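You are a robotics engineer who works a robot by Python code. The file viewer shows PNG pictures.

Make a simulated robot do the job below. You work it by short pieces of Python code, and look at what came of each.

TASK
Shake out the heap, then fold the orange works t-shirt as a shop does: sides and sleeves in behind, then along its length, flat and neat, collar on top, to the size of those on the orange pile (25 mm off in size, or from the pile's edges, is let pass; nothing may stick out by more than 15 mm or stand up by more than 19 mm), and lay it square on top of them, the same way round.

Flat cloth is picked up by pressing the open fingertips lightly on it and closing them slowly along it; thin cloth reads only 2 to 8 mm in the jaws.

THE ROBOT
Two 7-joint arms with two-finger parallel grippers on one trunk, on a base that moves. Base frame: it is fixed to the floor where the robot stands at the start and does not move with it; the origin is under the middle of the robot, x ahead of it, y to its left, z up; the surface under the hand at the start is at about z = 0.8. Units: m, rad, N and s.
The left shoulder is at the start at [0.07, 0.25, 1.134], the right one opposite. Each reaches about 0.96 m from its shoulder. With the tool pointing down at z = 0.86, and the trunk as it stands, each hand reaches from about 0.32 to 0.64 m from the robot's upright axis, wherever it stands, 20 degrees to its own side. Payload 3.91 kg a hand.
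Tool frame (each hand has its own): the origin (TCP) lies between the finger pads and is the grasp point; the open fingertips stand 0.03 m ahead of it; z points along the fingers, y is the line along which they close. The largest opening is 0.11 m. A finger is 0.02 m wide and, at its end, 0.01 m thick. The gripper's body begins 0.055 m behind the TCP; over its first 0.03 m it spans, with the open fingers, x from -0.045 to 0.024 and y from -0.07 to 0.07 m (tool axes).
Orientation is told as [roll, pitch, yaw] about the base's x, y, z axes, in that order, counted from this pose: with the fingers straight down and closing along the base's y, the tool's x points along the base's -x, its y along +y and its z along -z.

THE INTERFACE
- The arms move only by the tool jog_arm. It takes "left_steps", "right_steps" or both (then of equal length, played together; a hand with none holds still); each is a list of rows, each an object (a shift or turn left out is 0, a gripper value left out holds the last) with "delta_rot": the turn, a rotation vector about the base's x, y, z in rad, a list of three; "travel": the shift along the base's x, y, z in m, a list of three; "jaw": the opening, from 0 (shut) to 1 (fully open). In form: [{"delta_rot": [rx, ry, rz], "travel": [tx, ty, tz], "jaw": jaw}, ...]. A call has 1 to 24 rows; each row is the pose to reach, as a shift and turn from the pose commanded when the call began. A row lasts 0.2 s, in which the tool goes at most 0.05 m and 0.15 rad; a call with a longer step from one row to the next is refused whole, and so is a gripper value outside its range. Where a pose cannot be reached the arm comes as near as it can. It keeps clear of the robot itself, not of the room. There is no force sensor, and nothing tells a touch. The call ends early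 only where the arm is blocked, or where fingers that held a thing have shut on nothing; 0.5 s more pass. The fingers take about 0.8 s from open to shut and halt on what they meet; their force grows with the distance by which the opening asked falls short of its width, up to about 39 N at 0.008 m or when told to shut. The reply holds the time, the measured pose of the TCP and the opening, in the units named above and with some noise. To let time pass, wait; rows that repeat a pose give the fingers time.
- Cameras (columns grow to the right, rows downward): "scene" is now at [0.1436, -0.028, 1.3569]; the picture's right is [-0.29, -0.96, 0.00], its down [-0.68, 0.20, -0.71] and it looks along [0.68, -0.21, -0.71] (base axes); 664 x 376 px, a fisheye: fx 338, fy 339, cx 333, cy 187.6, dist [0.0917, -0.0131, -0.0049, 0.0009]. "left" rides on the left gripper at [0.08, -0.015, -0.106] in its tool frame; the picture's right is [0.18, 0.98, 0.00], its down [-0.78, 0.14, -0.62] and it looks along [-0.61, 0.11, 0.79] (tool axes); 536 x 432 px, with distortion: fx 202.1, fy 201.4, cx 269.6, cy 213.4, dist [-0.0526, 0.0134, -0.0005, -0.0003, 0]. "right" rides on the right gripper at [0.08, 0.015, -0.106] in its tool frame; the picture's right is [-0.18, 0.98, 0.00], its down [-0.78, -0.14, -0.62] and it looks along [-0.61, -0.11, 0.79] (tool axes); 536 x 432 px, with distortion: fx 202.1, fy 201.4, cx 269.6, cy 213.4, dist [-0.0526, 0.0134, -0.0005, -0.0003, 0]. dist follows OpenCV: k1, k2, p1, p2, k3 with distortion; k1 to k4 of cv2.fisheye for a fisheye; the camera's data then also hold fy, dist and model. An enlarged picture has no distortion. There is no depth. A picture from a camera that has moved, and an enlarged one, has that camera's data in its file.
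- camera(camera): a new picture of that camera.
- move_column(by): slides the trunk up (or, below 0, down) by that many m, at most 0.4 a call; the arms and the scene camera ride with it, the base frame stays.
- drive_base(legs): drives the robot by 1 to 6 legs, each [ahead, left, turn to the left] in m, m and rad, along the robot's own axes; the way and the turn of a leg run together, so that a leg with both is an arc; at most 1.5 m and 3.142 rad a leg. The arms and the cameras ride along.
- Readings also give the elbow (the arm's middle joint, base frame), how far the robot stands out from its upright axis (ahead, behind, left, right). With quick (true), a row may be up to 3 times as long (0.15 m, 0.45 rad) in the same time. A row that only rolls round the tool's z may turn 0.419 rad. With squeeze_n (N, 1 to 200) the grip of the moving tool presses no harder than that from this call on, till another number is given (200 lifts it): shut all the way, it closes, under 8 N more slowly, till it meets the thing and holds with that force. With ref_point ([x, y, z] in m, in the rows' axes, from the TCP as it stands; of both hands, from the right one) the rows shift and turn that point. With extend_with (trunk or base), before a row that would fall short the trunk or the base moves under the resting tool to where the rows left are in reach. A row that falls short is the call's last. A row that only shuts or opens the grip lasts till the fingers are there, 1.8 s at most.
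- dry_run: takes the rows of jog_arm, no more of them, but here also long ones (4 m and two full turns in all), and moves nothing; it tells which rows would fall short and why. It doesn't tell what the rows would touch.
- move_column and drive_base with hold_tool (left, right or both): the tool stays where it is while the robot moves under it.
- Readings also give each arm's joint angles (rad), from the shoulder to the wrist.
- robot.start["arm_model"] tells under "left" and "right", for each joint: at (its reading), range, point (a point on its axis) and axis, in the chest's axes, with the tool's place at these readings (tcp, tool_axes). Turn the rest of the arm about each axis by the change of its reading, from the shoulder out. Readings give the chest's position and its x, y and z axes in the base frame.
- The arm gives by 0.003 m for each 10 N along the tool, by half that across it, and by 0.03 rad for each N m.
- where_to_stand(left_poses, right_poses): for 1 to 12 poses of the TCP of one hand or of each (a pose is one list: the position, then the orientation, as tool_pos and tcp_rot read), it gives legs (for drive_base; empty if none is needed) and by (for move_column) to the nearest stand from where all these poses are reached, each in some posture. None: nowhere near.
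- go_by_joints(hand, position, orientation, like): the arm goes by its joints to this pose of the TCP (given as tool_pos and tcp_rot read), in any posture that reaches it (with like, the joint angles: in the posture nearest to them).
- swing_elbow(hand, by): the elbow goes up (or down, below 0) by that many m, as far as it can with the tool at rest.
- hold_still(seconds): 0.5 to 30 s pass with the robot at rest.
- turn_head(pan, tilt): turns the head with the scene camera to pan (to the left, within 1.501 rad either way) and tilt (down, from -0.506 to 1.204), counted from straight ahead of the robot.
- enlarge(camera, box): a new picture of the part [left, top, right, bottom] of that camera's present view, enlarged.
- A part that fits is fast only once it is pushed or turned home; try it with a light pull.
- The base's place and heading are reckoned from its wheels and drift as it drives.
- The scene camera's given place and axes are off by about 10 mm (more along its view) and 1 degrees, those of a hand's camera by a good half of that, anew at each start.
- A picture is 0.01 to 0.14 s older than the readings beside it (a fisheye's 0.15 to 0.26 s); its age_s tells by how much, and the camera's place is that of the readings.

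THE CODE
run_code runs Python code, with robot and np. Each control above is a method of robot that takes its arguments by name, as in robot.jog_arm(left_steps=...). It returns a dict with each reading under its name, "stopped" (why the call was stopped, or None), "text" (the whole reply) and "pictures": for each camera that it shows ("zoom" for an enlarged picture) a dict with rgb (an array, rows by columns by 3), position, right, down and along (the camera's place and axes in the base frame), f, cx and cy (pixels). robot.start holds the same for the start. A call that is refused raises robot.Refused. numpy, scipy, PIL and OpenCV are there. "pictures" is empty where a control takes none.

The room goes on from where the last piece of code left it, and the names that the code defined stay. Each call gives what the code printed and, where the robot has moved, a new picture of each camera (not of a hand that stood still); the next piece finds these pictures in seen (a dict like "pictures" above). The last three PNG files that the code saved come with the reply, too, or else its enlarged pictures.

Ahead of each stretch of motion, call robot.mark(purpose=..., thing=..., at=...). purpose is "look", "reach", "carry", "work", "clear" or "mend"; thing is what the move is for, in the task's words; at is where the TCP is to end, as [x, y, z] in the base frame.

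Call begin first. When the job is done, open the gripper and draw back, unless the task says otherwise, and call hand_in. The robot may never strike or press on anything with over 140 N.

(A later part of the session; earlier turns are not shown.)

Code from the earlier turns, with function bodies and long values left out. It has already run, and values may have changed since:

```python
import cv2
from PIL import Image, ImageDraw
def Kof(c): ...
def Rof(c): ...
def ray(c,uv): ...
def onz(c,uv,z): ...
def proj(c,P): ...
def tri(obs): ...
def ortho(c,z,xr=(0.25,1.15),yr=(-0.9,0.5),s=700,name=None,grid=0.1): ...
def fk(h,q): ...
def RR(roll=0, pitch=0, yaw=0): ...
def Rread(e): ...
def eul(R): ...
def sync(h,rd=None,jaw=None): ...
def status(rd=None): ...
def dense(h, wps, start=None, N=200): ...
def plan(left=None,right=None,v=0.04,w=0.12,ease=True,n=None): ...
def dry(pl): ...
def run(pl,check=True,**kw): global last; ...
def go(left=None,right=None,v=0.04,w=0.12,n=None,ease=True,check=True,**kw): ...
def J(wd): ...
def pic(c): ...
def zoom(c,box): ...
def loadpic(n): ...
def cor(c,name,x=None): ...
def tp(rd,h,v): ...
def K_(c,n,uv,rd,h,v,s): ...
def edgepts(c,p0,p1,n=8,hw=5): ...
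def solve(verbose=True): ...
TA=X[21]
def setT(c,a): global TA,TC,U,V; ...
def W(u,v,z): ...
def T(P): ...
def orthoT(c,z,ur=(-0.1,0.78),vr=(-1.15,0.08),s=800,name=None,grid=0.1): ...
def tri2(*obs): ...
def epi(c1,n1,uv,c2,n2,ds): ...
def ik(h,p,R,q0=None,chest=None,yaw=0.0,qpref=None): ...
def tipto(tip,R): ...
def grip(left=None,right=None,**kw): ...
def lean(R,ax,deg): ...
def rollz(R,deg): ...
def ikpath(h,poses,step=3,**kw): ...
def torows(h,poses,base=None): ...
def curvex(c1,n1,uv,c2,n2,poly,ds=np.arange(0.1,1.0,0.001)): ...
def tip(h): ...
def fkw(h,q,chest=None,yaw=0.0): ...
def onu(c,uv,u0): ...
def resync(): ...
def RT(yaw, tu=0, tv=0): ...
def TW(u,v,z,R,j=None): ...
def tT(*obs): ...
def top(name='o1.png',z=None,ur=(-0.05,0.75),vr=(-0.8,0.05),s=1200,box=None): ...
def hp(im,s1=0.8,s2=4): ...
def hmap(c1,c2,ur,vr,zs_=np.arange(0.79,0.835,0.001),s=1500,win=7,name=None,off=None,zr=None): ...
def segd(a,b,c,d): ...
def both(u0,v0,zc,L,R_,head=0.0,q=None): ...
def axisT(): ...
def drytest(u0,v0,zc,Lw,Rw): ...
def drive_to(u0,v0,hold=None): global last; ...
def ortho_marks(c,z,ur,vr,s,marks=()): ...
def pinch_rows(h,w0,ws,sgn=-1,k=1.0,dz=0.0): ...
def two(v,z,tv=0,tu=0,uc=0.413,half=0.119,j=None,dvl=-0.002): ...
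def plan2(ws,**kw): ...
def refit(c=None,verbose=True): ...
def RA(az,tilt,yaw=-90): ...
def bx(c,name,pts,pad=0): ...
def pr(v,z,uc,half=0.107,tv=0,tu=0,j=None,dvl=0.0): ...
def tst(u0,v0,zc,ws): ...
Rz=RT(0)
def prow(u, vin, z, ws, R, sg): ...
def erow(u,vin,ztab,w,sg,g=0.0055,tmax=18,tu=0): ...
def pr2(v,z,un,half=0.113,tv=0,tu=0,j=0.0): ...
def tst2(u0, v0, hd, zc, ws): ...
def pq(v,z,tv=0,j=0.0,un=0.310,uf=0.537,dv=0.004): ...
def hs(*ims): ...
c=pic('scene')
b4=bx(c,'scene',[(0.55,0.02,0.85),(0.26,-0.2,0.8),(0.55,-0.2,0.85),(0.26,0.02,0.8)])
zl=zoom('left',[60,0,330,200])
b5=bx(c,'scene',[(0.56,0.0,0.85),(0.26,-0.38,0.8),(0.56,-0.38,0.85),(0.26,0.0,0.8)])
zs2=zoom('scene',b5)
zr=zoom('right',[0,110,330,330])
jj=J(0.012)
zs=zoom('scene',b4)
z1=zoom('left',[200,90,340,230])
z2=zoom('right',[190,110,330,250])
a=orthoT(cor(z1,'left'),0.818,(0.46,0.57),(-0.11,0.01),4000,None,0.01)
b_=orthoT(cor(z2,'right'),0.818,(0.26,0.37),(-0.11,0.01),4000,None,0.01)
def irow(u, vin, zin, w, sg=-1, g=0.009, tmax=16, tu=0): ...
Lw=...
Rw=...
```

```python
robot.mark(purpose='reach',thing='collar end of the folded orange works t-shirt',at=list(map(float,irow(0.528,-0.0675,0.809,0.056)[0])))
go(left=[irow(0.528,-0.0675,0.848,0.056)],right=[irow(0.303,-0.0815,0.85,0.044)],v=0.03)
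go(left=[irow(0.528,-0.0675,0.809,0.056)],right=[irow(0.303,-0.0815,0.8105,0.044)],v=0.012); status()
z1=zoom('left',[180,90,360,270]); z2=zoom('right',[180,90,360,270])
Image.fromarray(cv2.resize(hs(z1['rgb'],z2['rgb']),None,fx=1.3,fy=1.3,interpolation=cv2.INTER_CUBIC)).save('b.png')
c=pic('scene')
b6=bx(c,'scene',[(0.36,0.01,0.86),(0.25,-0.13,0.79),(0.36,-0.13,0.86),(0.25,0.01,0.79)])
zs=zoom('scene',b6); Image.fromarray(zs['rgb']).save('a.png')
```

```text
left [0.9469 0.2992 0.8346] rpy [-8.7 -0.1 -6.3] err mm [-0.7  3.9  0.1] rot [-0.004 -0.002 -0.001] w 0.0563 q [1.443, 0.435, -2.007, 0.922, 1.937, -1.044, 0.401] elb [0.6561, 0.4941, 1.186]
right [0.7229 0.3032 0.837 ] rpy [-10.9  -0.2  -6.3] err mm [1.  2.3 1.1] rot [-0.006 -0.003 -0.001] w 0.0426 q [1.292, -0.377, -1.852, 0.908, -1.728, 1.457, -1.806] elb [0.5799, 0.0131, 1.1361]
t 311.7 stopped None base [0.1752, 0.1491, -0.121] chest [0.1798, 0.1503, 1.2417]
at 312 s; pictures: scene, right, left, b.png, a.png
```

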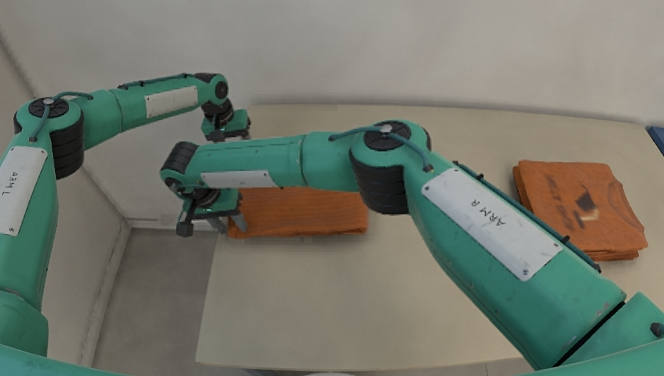

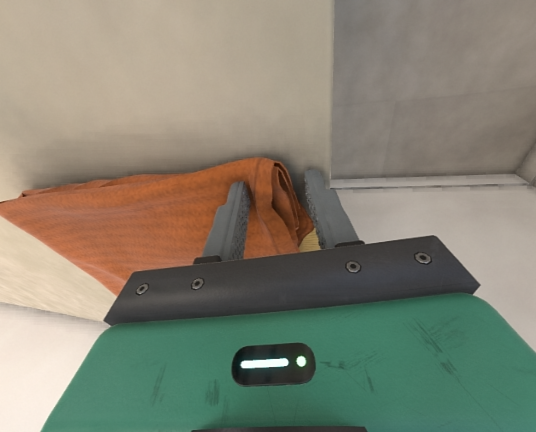

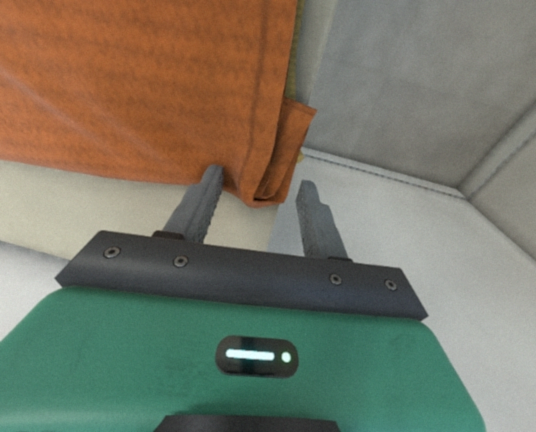

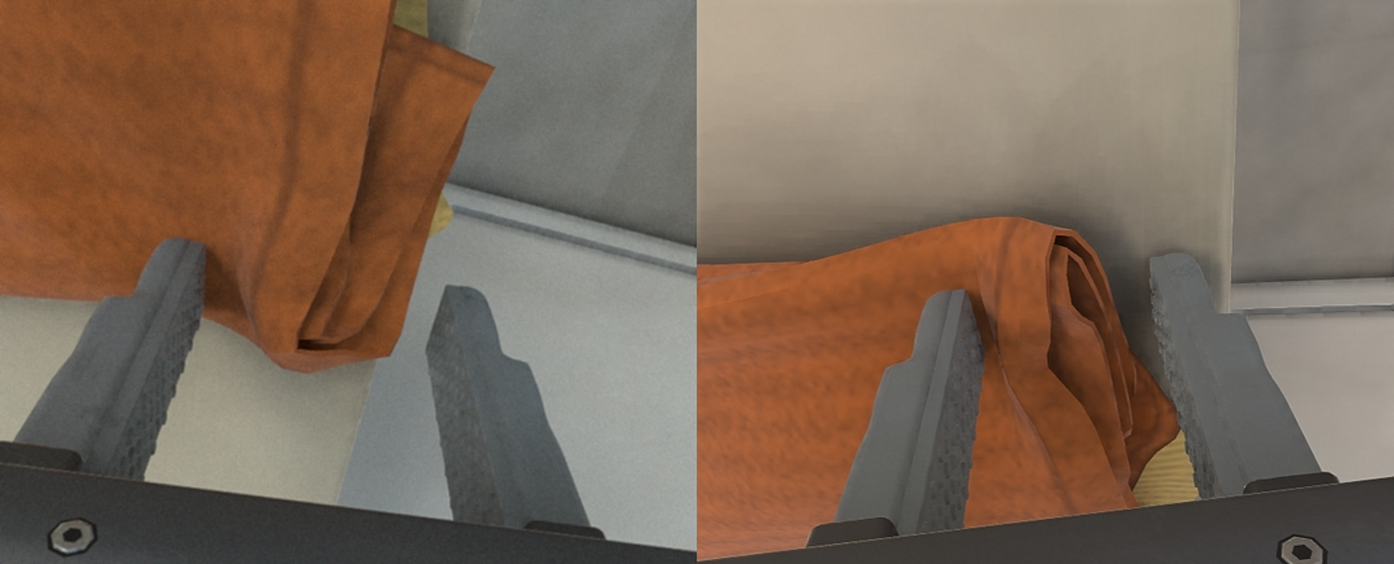

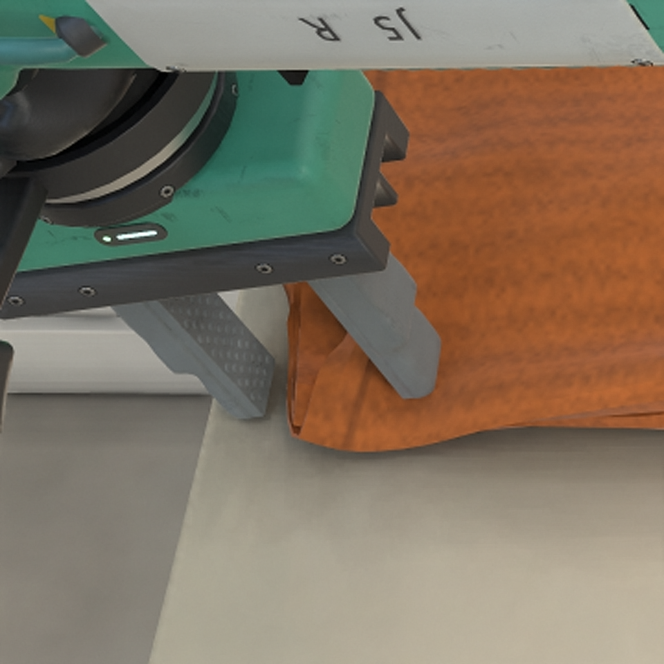

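```python
robot.mark(purpose='work',thing='collar end of the folded orange works t-shirt (pinch all layers)',at=list(map(float,irow(0.528,-0.0675,0.808,0.0)[0])))
Lw=[irow(0.528,-0.0675,z,w) for w,z in ((0.050,0.809),(0.044,0.809),(0.039,0.8085),(0.034,0.8075),(0.029,0.807),(0.024,0.807))]
Rw=[irow(0.303,-0.0815,z,w) for w,z in ((0.040,0.810),(0.036,0.810),(0.033,0.8098),(0.030,0.8095),(0.026,0.809),(0.022,0.8085))]
run({'left':Lw,'right':Rw}); status()
z1=zoom('left',[180,90,360,270]); z2=zoom('right',[180,90,360,270])
Image.fromarray(cv2.resize(hs(z1['rgb'],z2['rgb']),None,fx=1.3,fy=1.3,interpolation=cv2.INTER_CUBIC)).save('b.png')
zs=zoom('scene',b6); Image.fromarray(zs['rgb']).save('a.png')
```

```text
DRY: right hand would fall short: row 6 (row 6: the arm would meet the robot's body; short by 0.004 m and 0.035 rad; the last pose is in reach with the trunk moved by -0.05 m; with extend_with the robot looks for a place from which the rows are in reach)
Traceback (most recent call last):
  File "code146", line 4, in <module>
    run({'left':Lw,'right':Rw}); status()
    ~~~^^^^^^^^^^^^^^^^^^^^^^^^
  File "code7", line 62, in run
    print('DRY:',t); raise RuntimeError('not reachable')
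                     ^^^^^^^^^^^^^^^^^^^^^^^^^^^^^^^^^^^
RuntimeError: not reachable
at 312 s; pictures: scene
```

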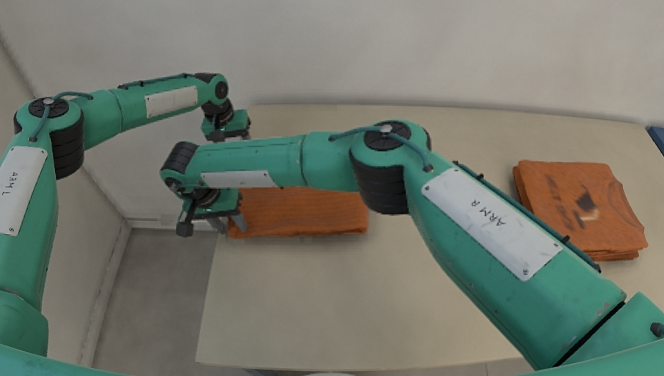

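```python
Rw=[irow(0.303,-0.0815,z,w,tmax=13) for w,z in ((0.040,0.810),(0.036,0.810),(0.033,0.8096),(0.030,0.809),(0.026,0.8083),(0.022,0.8076))]
run({'left':Lw,'right':Rw}); status()
z1=zoom('left',[180,90,360,270]); z2=zoom('right',[180,90,360,270])
Image.fromarray(cv2.resize(hs(z1['rgb'],z2['rgb']),None,fx=1.3,fy=1.3,interpolation=cv2.INTER_CUBIC)).save('b.png')
zs=zoom('scene',b6); Image.fromarray(zs['rgb']).save('a.png')
```

```text
left [0.9457 0.2871 0.8329] rpy [-16.2   0.   -6.3] err mm [-0.6  4.1  0.4] rot [-0.004  0.    -0.001] w 0.0227 q [1.395, 0.457, -1.918, 0.902, 2.007, -1.03, 0.316] elb [0.651, 0.5032, 1.171]
right [0.7215 0.2947 0.8358] rpy [-13.3   0.   -6.2] err mm [0.6 3.4 1.4] rot [-0.006  0.001  0.001] w 0.0211 q [1.293, -0.379, -1.866, 0.904, -1.723, 1.489, -1.81] elb [0.5792, 0.0139, 1.1371]
t 313.7 stopped None base [0.1752, 0.1491, -0.121] chest [0.1795, 0.1504, 1.2416]
at 314 s; pictures: scene, right, left, b.png, a.png
```

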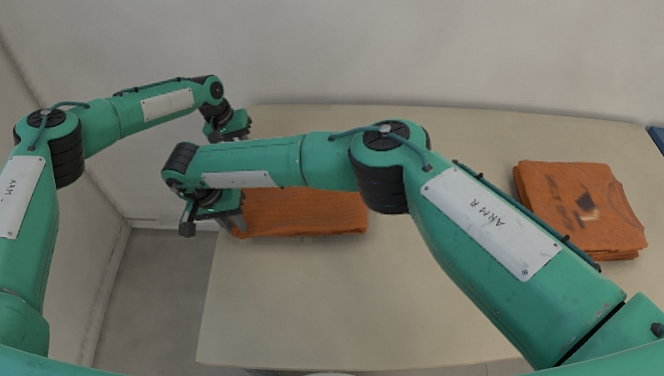

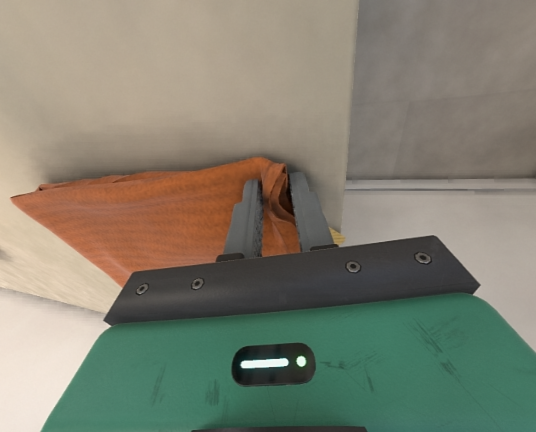

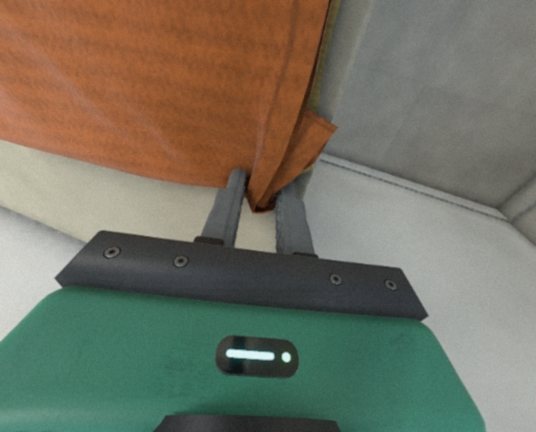

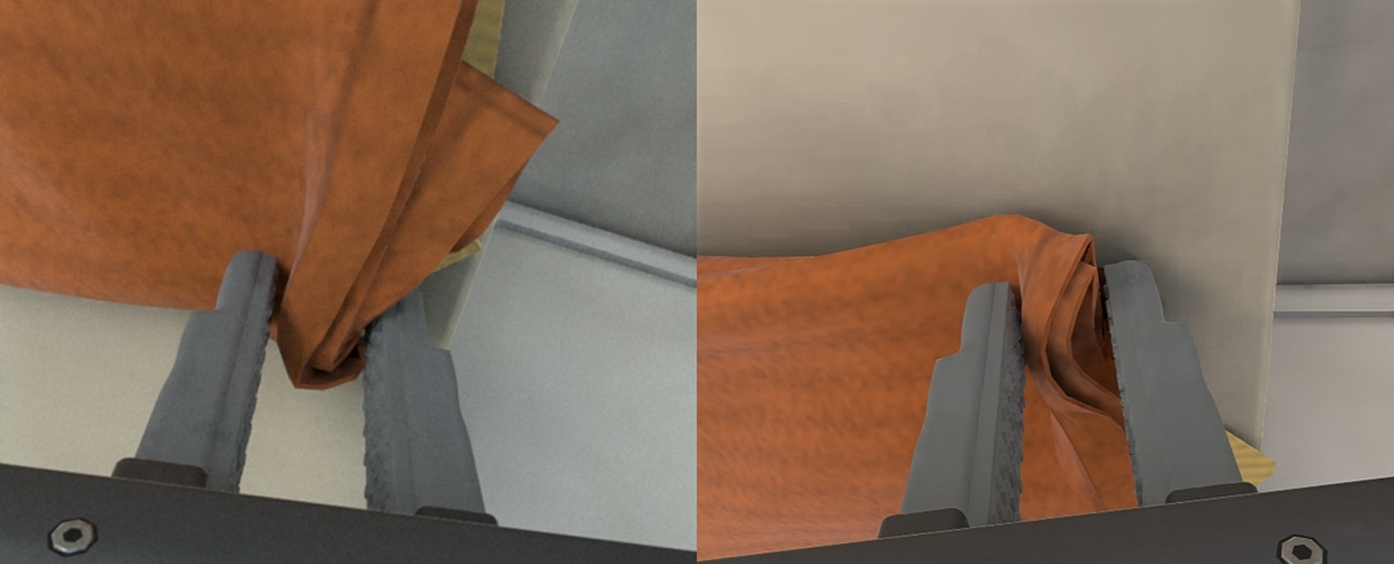

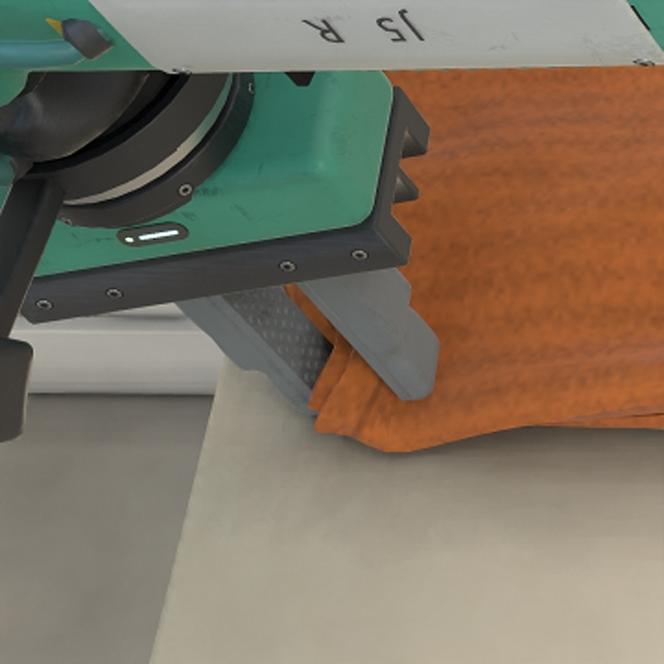

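```python
Lw=[irow(0.528,-0.0675,z,w) for w,z in ((0.019,0.806),(0.014,0.805),(0.009,0.8045),(0,0.8045),(0,0.8045),(0,0.8045))]
Rw=[irow(0.303,-0.0815,z,w,tmax=13) for w,z in ((0.018,0.8068),(0.014,0.8062),(0.009,0.806),(0,0.806),(0,0.806),(0,0.806))]
run({'left':Lw,'right':Rw}); status()
robot.mark(purpose='carry',thing='folded orange works t-shirt',at=list(map(float,TW(0.528,-0.075,0.85,Rz)[0])))
go(left=[TW(0.528,-0.075,0.85,RT(0,0,-8),0.0)],right=[TW(0.303,-0.089,0.85,RT(0,0,-8),0.0)],v=0.012); status()
z1=zoom('left',[180,70,380,270]); z2=zoom('right',[180,90,380,290])
Image.fromarray(cv2.resize(hs(z1['rgb'],z2['rgb']),None,fx=1.3,fy=1.3,interpolation=cv2.INTER_CUBIC)).save('b.png')
b6=bx(c,'scene',[(0.36,0.0,0.88),(0.25,-0.2,0.79),(0.36,-0.2,0.88),(0.25,0.0,0.79)])
zs=zoom('scene',b6); Image.fromarray(zs['rgb']).save('a.png')
```

```text
left [0.9446 0.2792 0.8337] rpy [-16.1   0.2  -6.2] err mm [-0.9  3.8  1.5] rot [-0.001  0.003  0.001] w 0.0048 q [1.396, 0.445, -1.918, 0.901, 2.002, -1.031, 0.333] elb [0.6531, 0.4981, 1.1711]
right [0.7204 0.2871 0.8368] rpy [-13.1   0.   -6. ] err mm [0.3 2.6 2.5] rot [-0.002  0.     0.004] w 0.0051 q [1.3, -0.354, -1.864, 0.941, -1.724, 1.485, -1.799] elb [0.583, 0.004, 1.1379]
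t 315.6 stopped None base [0.1752, 0.1491, -0.121] chest [0.1791, 0.1504, 1.2417]
left [0.943  0.2642 0.8791] rpy [-8.2 -0.1 -6. ] err mm [-0.8  4.2 -0.6] rot [-0.004 -0.002  0.004] w 0.0048 q [1.52, 0.417, -2.011, 1.004, 1.923, -1.082, 0.51] elb [0.6611, 0.4869, 1.2149]
right [0.7192 0.2729 0.8799] rpy [-8.2  0.  -6.3] err mm [0.6 2.3 0.2] rot [-0.003  0.    -0.001] w 0.0051 q [1.372, -0.241, -1.799, 1.141, -1.703, 1.468, -1.733] elb [0.599, -0.041, 1.1621]
t 317.3 stopped None base [0.1752, 0.1491, -0.121] chest [0.1802, 0.1502, 1.2419]
at 318 s; pictures: scene, right, left, b.png, a.png
```

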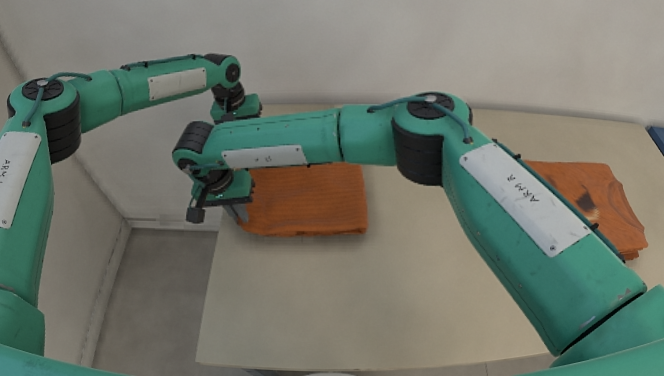

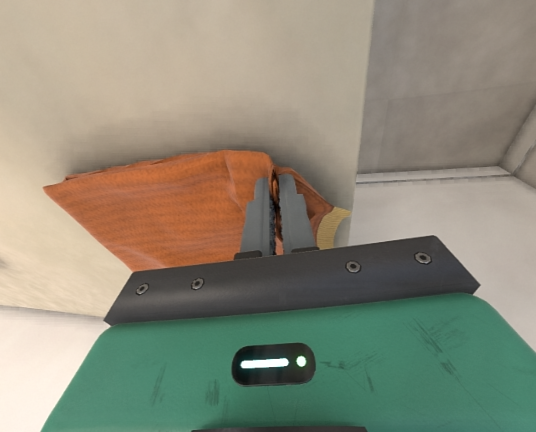

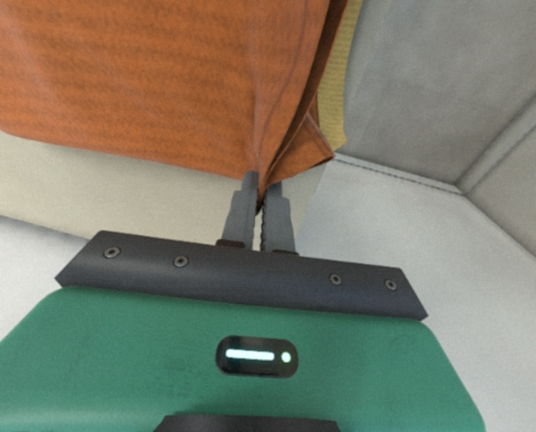

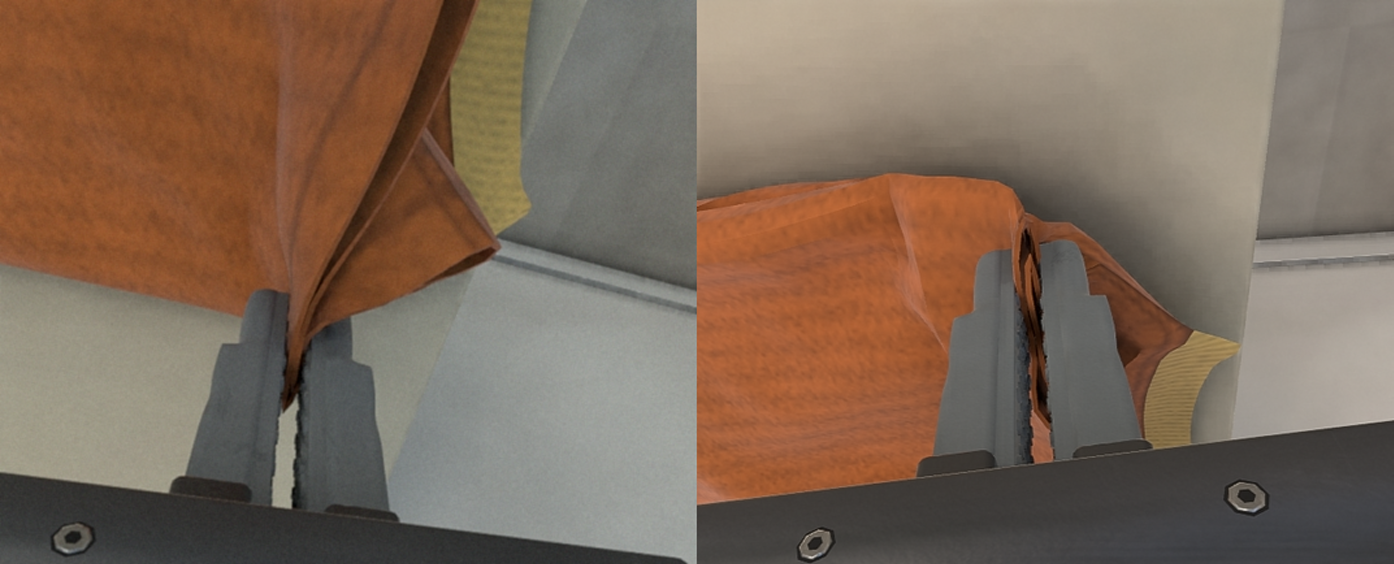

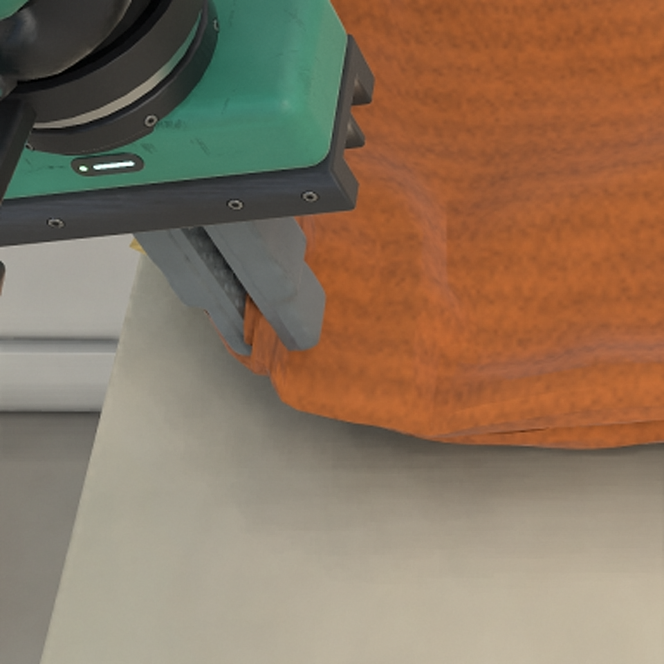

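```python
def markpts(z,name,pts):
    im=np.ascontiguousarray(z['rgb']).copy()
    for p in proj(cor(z,name),[W(*q) for q in pts]): cv2.circle(im,(int(p[0]),int(p[1])),4,(0,255,255),1)
    return im
i1=markpts(z1,'left',[(0.537,-0.034,0.803),(0.518,-0.023,0.803),(0.502,-0.012,0.803),(0.539,-0.06,0.803),(0.542,-0.1,0.803)])
i2=markpts(z2,'right',[(0.297,-0.05,0.803),(0.346,-0.030,0.803),(0.358,-0.016,0.803),(0.288,-0.08,0.803)])
Image.fromarray(cv2.resize(hs(i1,i2),None,fx=1.3,fy=1.3,interpolation=cv2.INTER_CUBIC)).save('b.png')
```

```text
at 318 s; pictures: b.png
```

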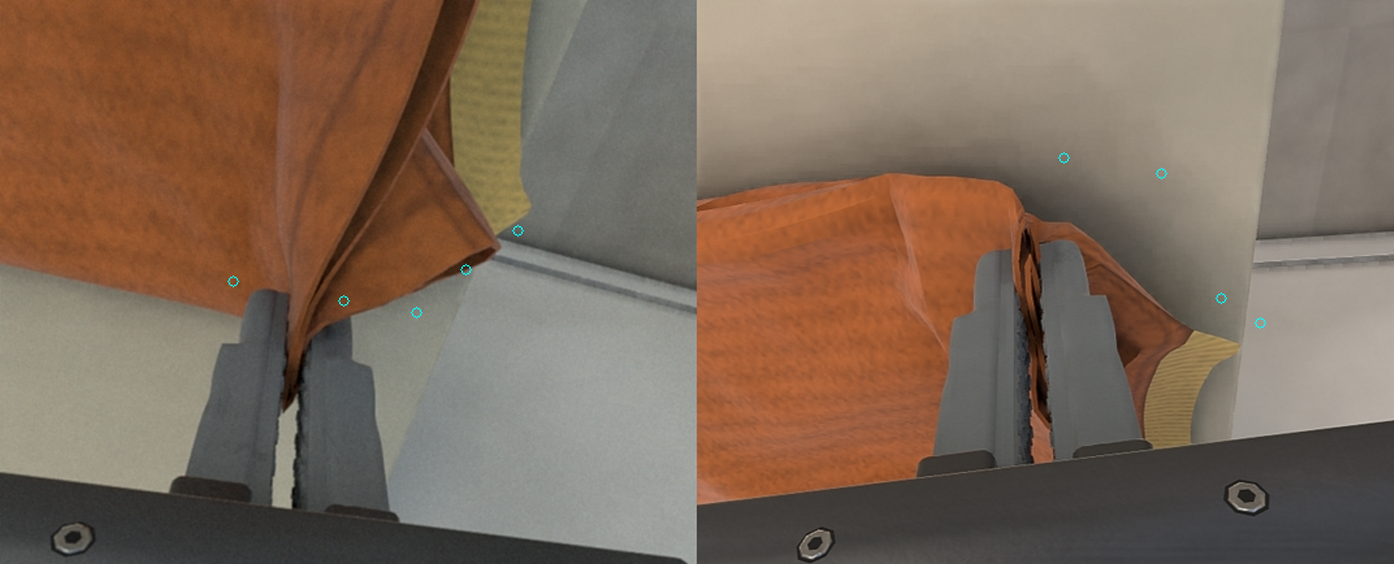

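```python
go(left=[TW(0.528,-0.105,0.89,RT(0,0,-3),0.0)],right=[TW(0.303,-0.118,0.89,RT(0,0,-3),0.0)],v=0.014); status()
z1=zoom('left',[180,50,400,270]); z2=zoom('right',[180,90,400,310])
i1=markpts(z1,'left',[(0.537,-0.034,0.803),(0.518,-0.023,0.803),(0.502,-0.012,0.803),(0.539,-0.06,0.803),(0.542,-0.1,0.803)])
i2=markpts(z2,'right',[(0.297,-0.05,0.803),(0.346,-0.030,0.803),(0.358,-0.016,0.803),(0.288,-0.08,0.803)])
Image.fromarray(cv2.resize(hs(i1,i2),None,fx=1.3,fy=1.3,interpolation=cv2.INTER_CUBIC)).save('b.png')
zs=zoom('scene',b6); Image.fromarray(zs['rgb']).save('a.png')
```

```text
left [0.9395 0.2315 0.9192] rpy [-3.3  0.1 -6.2] err mm [-0.7  3.9 -0.8] rot [-0.004  0.002  0.001] w 0.0048 q [1.609, 0.349, -2.059, 1.033, 1.909, -1.15, 0.614] elb [0.6681, 0.4611, 1.247]
right [0.7155 0.242  0.9204] rpy [-3.  -0.1 -6.2] err mm [0.4 2.8 0.4] rot [ 0.    -0.002  0.001] w 0.0051 q [1.429, -0.096, -1.74, 1.346, -1.689, 1.44, -1.689] elb [0.609, -0.0979, 1.1822]
t 319.1 stopped None base [0.1752, 0.1491, -0.121] chest [0.1801, 0.1491, 1.2414]
at 319 s; pictures: scene, right, left, b.png, a.png
```

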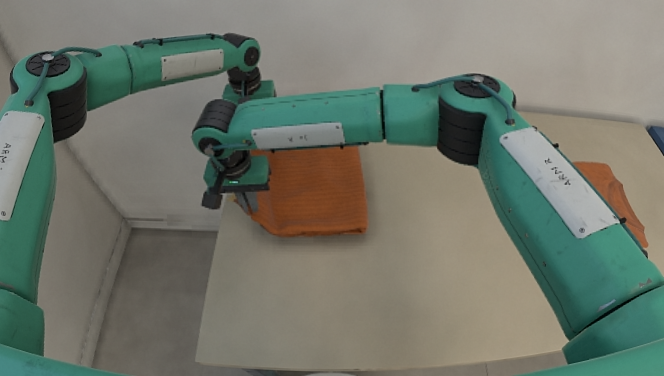

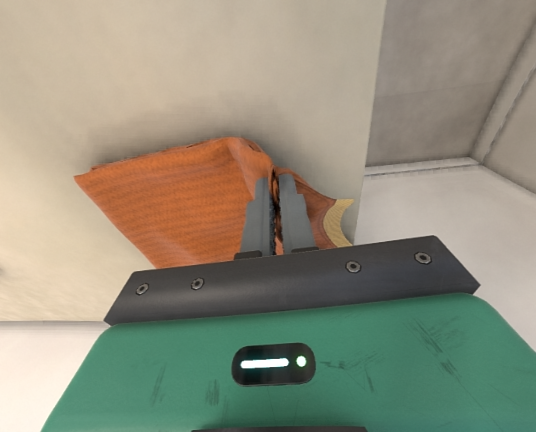

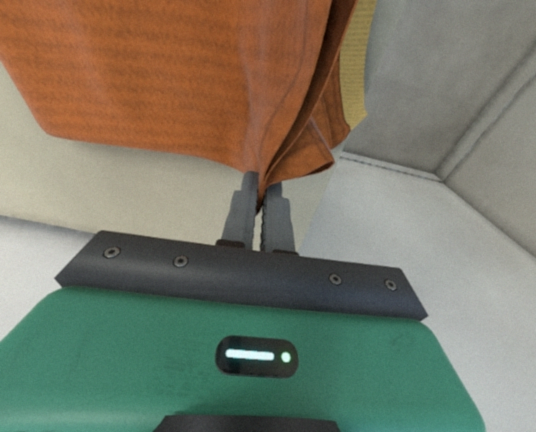

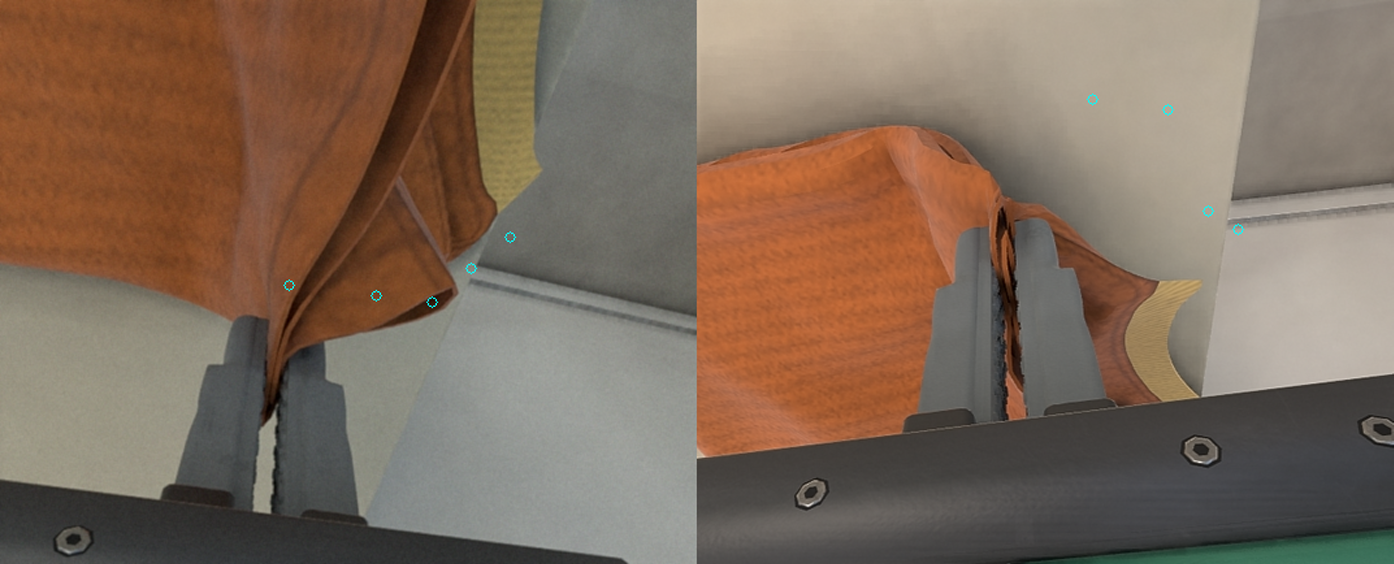

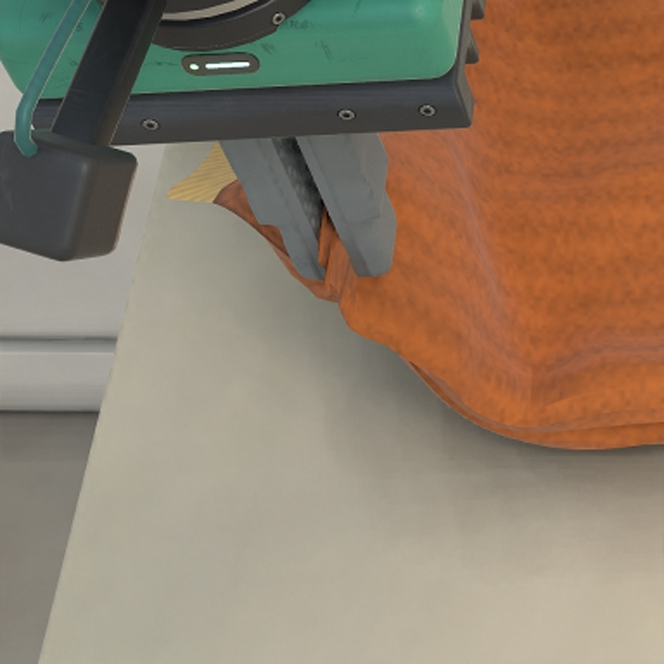

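```python
z2=zoom('right',[230,140,350,260])
b7=bx(c,'scene',[(0.33,-0.07,0.93),(0.28,-0.15,0.86),(0.33,-0.15,0.93),(0.28,-0.07,0.86)])
zs=zoom('scene',b7)
Image.fromarray(hs(cv2.resize(z2['rgb'],None,fx=1.6,fy=1.6,interpolation=cv2.INTER_CUBIC),zs['rgb'])).save('a.png')
z1=zoom('left',[280,60,400,180])
Image.fromarray(orthoT(cor(z1,'left'),0.803,(0.44,0.56),(-0.09,0.03),4000,None,0.01)).save('b.png')
c=pic('scene'); print('wall corner',T(onz(cor(c,'scene'),[(131,226)],0.0)), T(onz(cor(c,'scene'),[(92,365)],0.0)))
```

```text
wall corner [[0.7822445  0.80140173 0.        ]] [[0.04048792 0.80586371 0.        ]]
at 319 s; pictures: a.png, b.png
```

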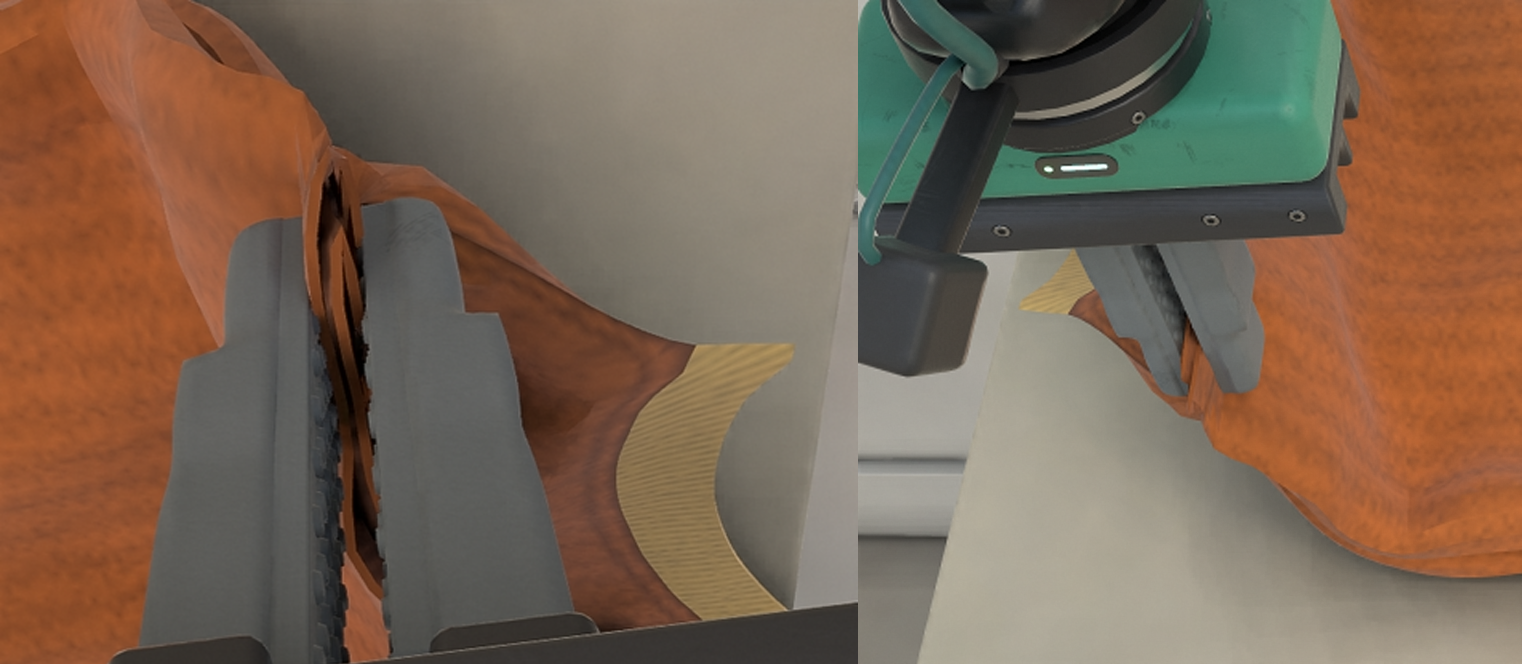

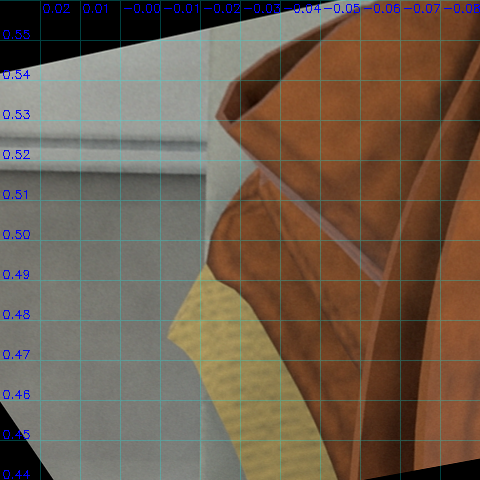

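```python
def srow(u,vin,zin,w,th,tu=0):
    ww=max(w,0.008); s,c_=np.sin(np.radians(th)),np.cos(np.radians(th))
    return TW(u,vin+ww/2*c_,zin-(ww/2)*s,RT(0,tu,-th),J(w) if w>0 else 0.0)
def seq(un,th):
    return [(TW(0.528,-0.105,0.89,RT(0,0,-3),0.0),TW(0.303,-0.118,0.89,RT(0,0,-3),0.0)),
            (srow(0.504,-0.064,0.82,0,5),srow(0.279,-0.079,0.812,0,5)),
            (srow(un+0.225,-0.034,0.808,0.055,th),srow(un,-0.036,0.809,0.05,th))]
for st in [(-0.275,-0.16,0,1.241),(-0.275,-0.16,5,1.241),(-0.275,-0.16,0,1.15),(-0.275,-0.16,5,1.15),(-0.26,-0.19,5,1.15),(-0.285,-0.11,0,1.15),(-0.245,-0.22,8,1.15)]:
    print(st)
    for un,th in ((0.279,35),(0.303,35),(0.279,28)):
        print('   ',un,th,tst2(*st,seq(un,th)))
```

```text
(-0.275, -0.16, 0, 1.241)
    0.279 35 right hand would fall short: row 10, 11 (row 10: joint 2 at its end (1 is at the shoulder); short by 0.01 m and 0.052 rad; no clear posture reaches th
    0.303 35 left hand would fall short: row 11 (row 11: the arm is stretched; short by 0.009 m and 0.052 rad; the last pose is in reach with the trunk moved by -0
    0.279 28 right hand would fall short: row 10 (row 10: joint 2 at its end (1 is at the shoulder); short by 0.007 m and 0.035 rad; the last pose is in reach with
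(-0.275, -0.16, 5, 1.241)
    0.279 35 left hand would fall short: row 5, 6, 12, 13 (row 5: the arm is stretched; short by 0.009 m and 0.0 rad; the last pose is in reach with the trunk move
    0.303 35 left hand would fall short: row 5, 6, 11, 12, 13 (row 5: the arm is stretched; short by 0.009 m and 0.0 rad; the last pose is in reach with the trunk 
    0.279 28 left hand would fall short: row 5, 6 (row 5: the arm is stretched; short by 0.008 m and 0.0 rad; the last pose is in reach with the trunk moved by -0.
(-0.275, -0.16, 0, 1.15)
    0.279 35 right hand would fall short: row 12 (row 12: joint 2 at its end (1 is at the shoulder); short by 0.006 m and 0.035 rad; no clear posture reaches the l
    0.303 35 right hand would fall short: row 12 (row 12: joint 2 at its end (1 is at the shoulder); short by 0.011 m and 0.052 rad; no clear posture reaches the l
    0.279 28 every row is in reach
(-0.275, -0.16, 5, 1.15)
    0.279 35 every row is in reach
    0.303 35 every row is in reach
    0.279 28 every row is in reach
(-0.26, -0.19, 5, 1.15)
    0.279 35 every row is in reach
    0.303 35 right hand would fall short: row 13 (row 13: joint 2 at its end (1 is at the shoulder); short by 0.004 m and 0.017 rad; no clear posture reaches the l
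    0.279 28 every row is in reach
(-0.285, -0.11, 0, 1.15)
    0.279 35 every row is in reach
    0.303 35 every row is in reach
    0.279 28 every row is in reach
(-0.245, -0.22, 8, 1.15)
    0.279 35 every row is in reach
    0.303 35 right hand would fall short: row 13 (row 13: the arm would meet the robot's body; short by 0.004 m and 0.017 rad; no clear posture reaches the last po
    0.279 28 every row is in reach
at 319 s; pictures: scene
```

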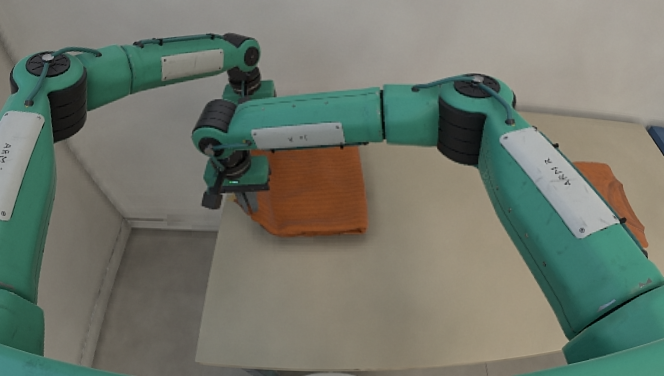

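```python
print(tst2(-0.292,-0.11,0,1.15,seq(0.303,35)))
robot.mark(purpose='mend',thing='collar end of the folded orange works t-shirt (take all layers)',at=list(map(float,srow(0.528,-0.034,0.808,0.0,35)[0])))
last=robot.move_column(by=-0.09,hold_tool='both'); resync(); print(last['stopped'],T(tip('left')),T(tip('right')),last['chest position'])
def drive_via(pts,hold=None):
    global last
    b=last['robot x, y, heading']; p=np.array(b[:2]); c_,s=np.cos(b[2]),np.sin(b[2]); legs=[]
    for u0,v0 in pts:
        q=W(u0,v0,0)[:2]; d=q-p; p=q; legs.append([float(c_*d[0]+s*d[1]),float(-s*d[0]+c_*d[1]),0.0])
    last=robot.drive_base(legs=legs,**({'hold_tool':hold} if hold else {})); resync()
    print('axis',np.round(axisT(),3),'head',round(np.degrees(last['robot x, y, heading'][2]-TA),1),'stopped',last['stopped'],'tips',np.round(T(tip('left')),3),np.round(T(tip('right')),3))
drive_via([(-0.272,-0.19),(-0.292,-0.11)],hold='both'); status()
z1=zoom('left',[260,50,400,190]); z2=zoom('right',[230,100,400,270])
Image.fromarray(hs(orthoT(cor(z1,'left'),0.803,(0.44,0.56),(-0.09,0.03),4000,None,0.01),orthoT(cor(z2,'right'),0.795,(0.26,0.38),(-0.09,0.03),4000,None,0.01))).save('b.png')
```

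```text
left hand would fall short: row 6 (row 6: the arm is stretched; short by 0.011 m and 0.0 rad; another posture of the arm reaches the last pose; with e
None [[ 0.52692763 -0.10157603  0.89035051]] [[ 0.30365436 -0.11551868  0.89064061]] [0.1799, 0.1494, 1.1526]
axis [-0.283 -0.133  0.   ] head -0.9 stopped None tips [[ 0.53  -0.106  0.89 ]] [[ 0.304 -0.119  0.89 ]]
left [0.942  0.2267 0.9196] rpy [-3.2  0.2 -6.2] err mm [0. 0. 0.] rot [0. 0. 0.] w 0.0048 q [1.574, -0.105, -1.911, 0.339, 1.944, -1.438, 0.435] elb [0.6141, 0.4141, 1.148]
right [0.7157 0.2385 0.9204] rpy [-3.  -0.2 -6.3] err mm [0. 0. 0.] rot [0. 0. 0.] w 0.0051 q [1.555, 0.206, -1.651, 1.51, -1.604, 1.534, -1.85] elb [0.551, -0.084, 1.145]
t 325.3 stopped None base [0.1308, 0.2865, -0.125] chest [0.1341, 0.2824, 1.1528]
at 325 s; pictures: scene, right, left, b.png
```

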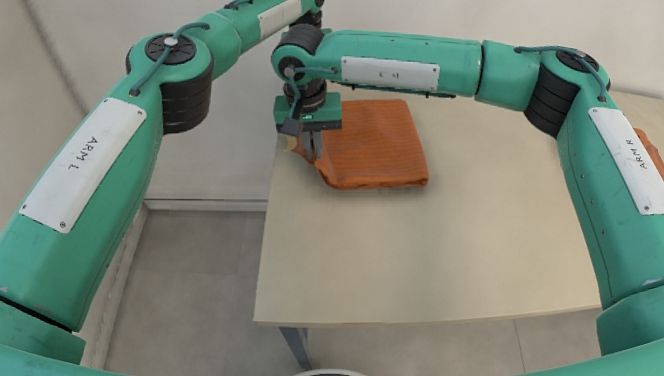

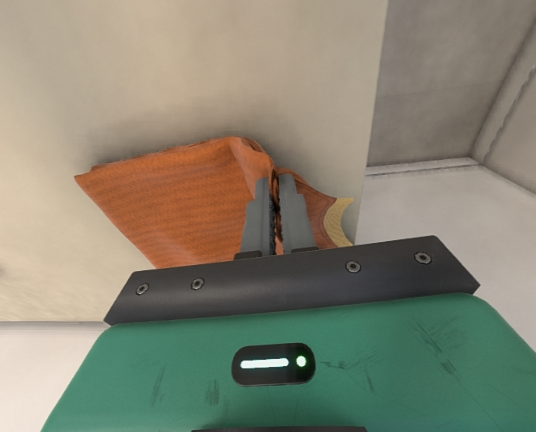

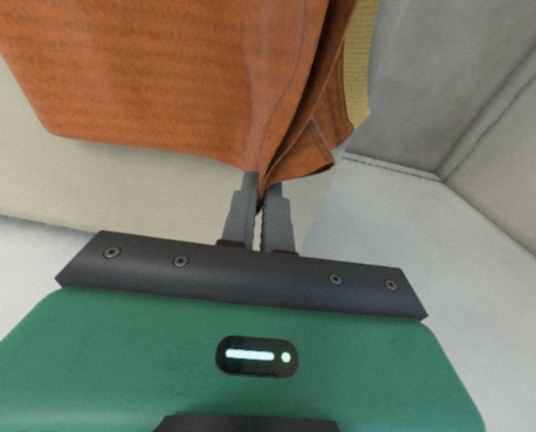

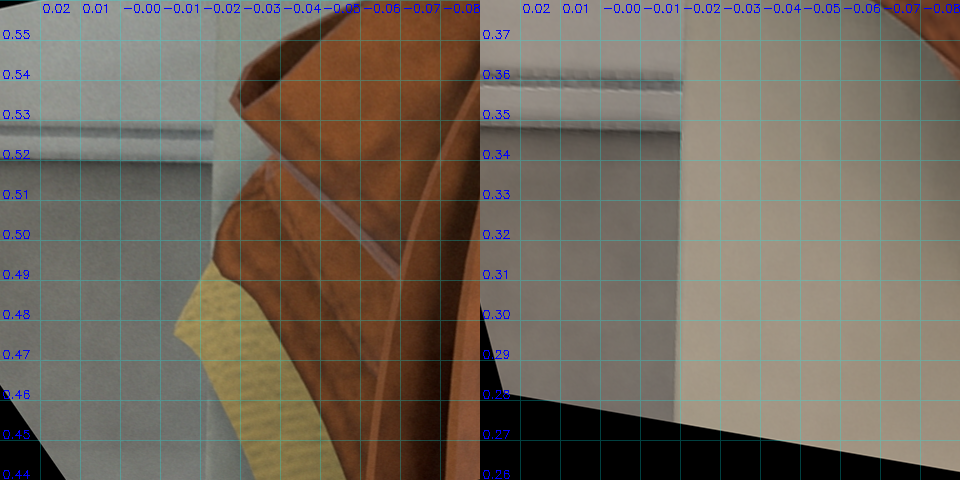

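```python
c=pic('scene')
b8=bx(c,'scene',[(0.36,-0.02,0.92),(0.26,-0.25,0.79),(0.36,-0.25,0.92),(0.26,-0.02,0.79)])
zs=zoom('scene',b8); Image.fromarray(cv2.resize(zs['rgb'],None,fx=1.5,fy=1.5,interpolation=cv2.INTER_CUBIC)).save('a.png')
for un,th in ((0.282,35),(0.303,35),(0.282,30)):
    print(un,th,dry(plan2(seq(un,th)[1:]))[:200])
```

```text
0.282 35 every row is in reach
0.303 35 right hand would fall short: row 8 (row 8: joint 2 at its end (1 is at the shoulder); short by 0.004 m and 0.017 rad; the last pose is in reach with the trunk moved by -0.05 m; with extend_with the ro
0.282 30 every row is in reach
at 329 s; pictures: scene, a.png
```

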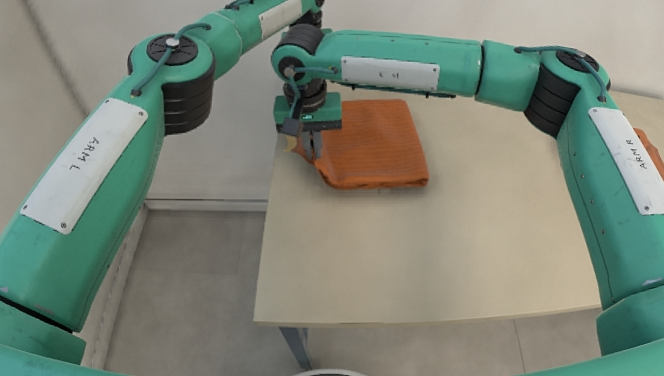

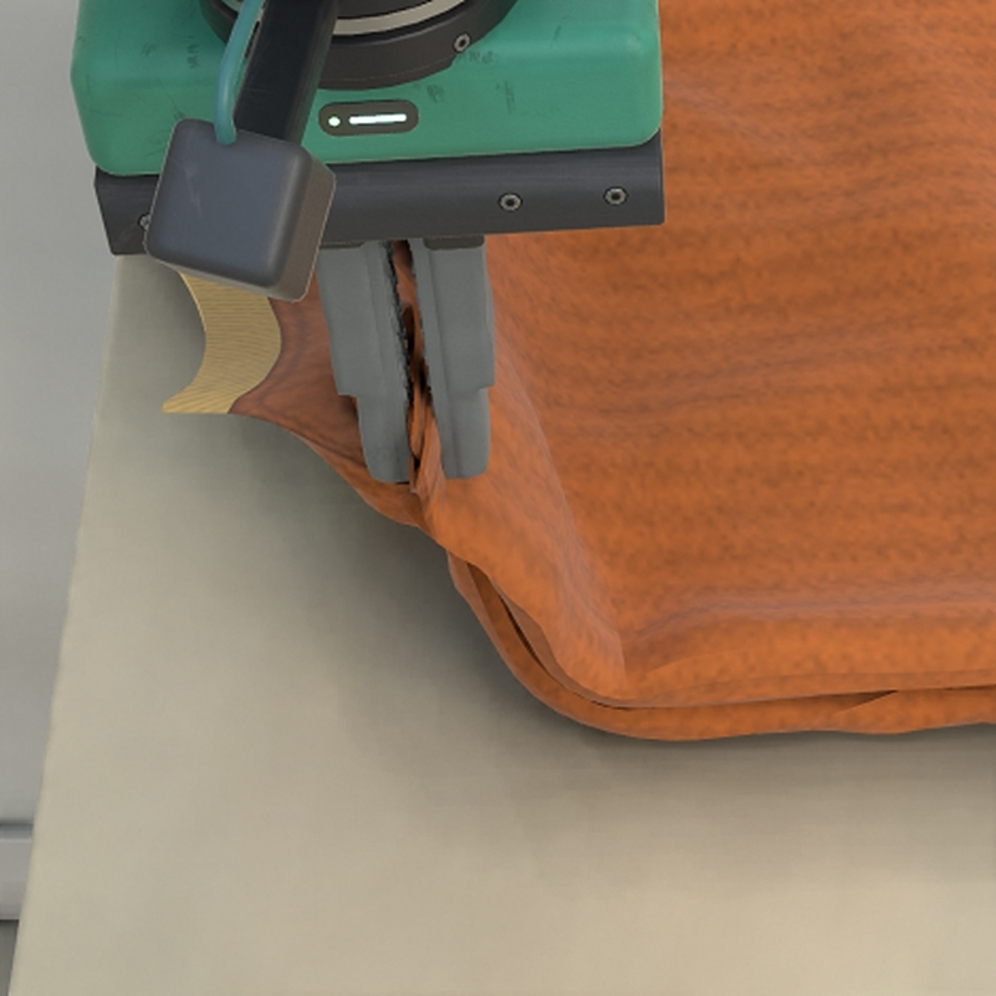

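```python
go(left=[srow(0.515,-0.080,0.852,0,4),srow(0.507,-0.066,0.816,0,4)],right=[srow(0.290,-0.093,0.85,0,4),srow(0.282,-0.079,0.813,0,4)],v=0.015); status()
run({'left':[srow(0.507,-0.066,0.816,w,4) for w in (0.016,0.03,0.045,0.058,0.064)]}); status()
z1=zoom('left',[170,70,390,290]); z2=zoom('right',[180,90,360,270])
Image.fromarray(cv2.resize(hs(z1['rgb'],z2['rgb']),None,fx=1.3,fy=1.3,interpolation=cv2.INTER_CUBIC)).save('b.png')
top(vr=(-0.45,0.05),ur=(0.2,0.62),s=1800,z=0.815)
```

```text
left [0.9225 0.2748 0.8458] rpy [-4.2  0.2 -6.1] err mm [-1.6  1.6  0.2] rot [-0.003  0.003  0.003] w 0.0048 q [1.524, 0.112, -1.908, 0.689, 1.873, -1.278, 0.557] elb [0.6271, 0.4999, 1.127]
right [0.6987 0.2852 0.8431] rpy [-3.9  0.  -6.2] err mm [-0.3  0.4  0.5] rot [ 0.002 -0.     0.001] w 0.0051 q [1.452, 0.093, -1.723, 1.44, -1.688, 1.459, -1.789] elb [0.5579, -0.0399, 1.1032]
t 334.6 stopped None base [0.1308, 0.2864, -0.125] chest [0.1338, 0.2834, 1.1529]
left [0.9251 0.3018 0.8441] rpy [-4.1  0.1 -6. ] err mm [-2.   0.9  0.4] rot [-0.002  0.002  0.004] w 0.0637 q [1.536, 0.166, -1.939, 0.737, 1.892, -1.257, 0.541] elb [0.628, 0.5209, 1.1331]
right [0.6989 0.2853 0.8428] rpy [-3.9  0.  -6.2] err mm [-0.1  0.5  0.2] rot [ 0.002 -0.     0.001] w 0.0051 q [1.45, 0.093, -1.724, 1.438, -1.689, 1.457, -1.789] elb [0.5582, -0.0389, 1.1028]
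t 336.0 stopped None base [0.1308, 0.2865, -0.125] chest [0.1338, 0.2834, 1.1535]
at 336 s; pictures: scene, right, left, b.png, o1.png
```

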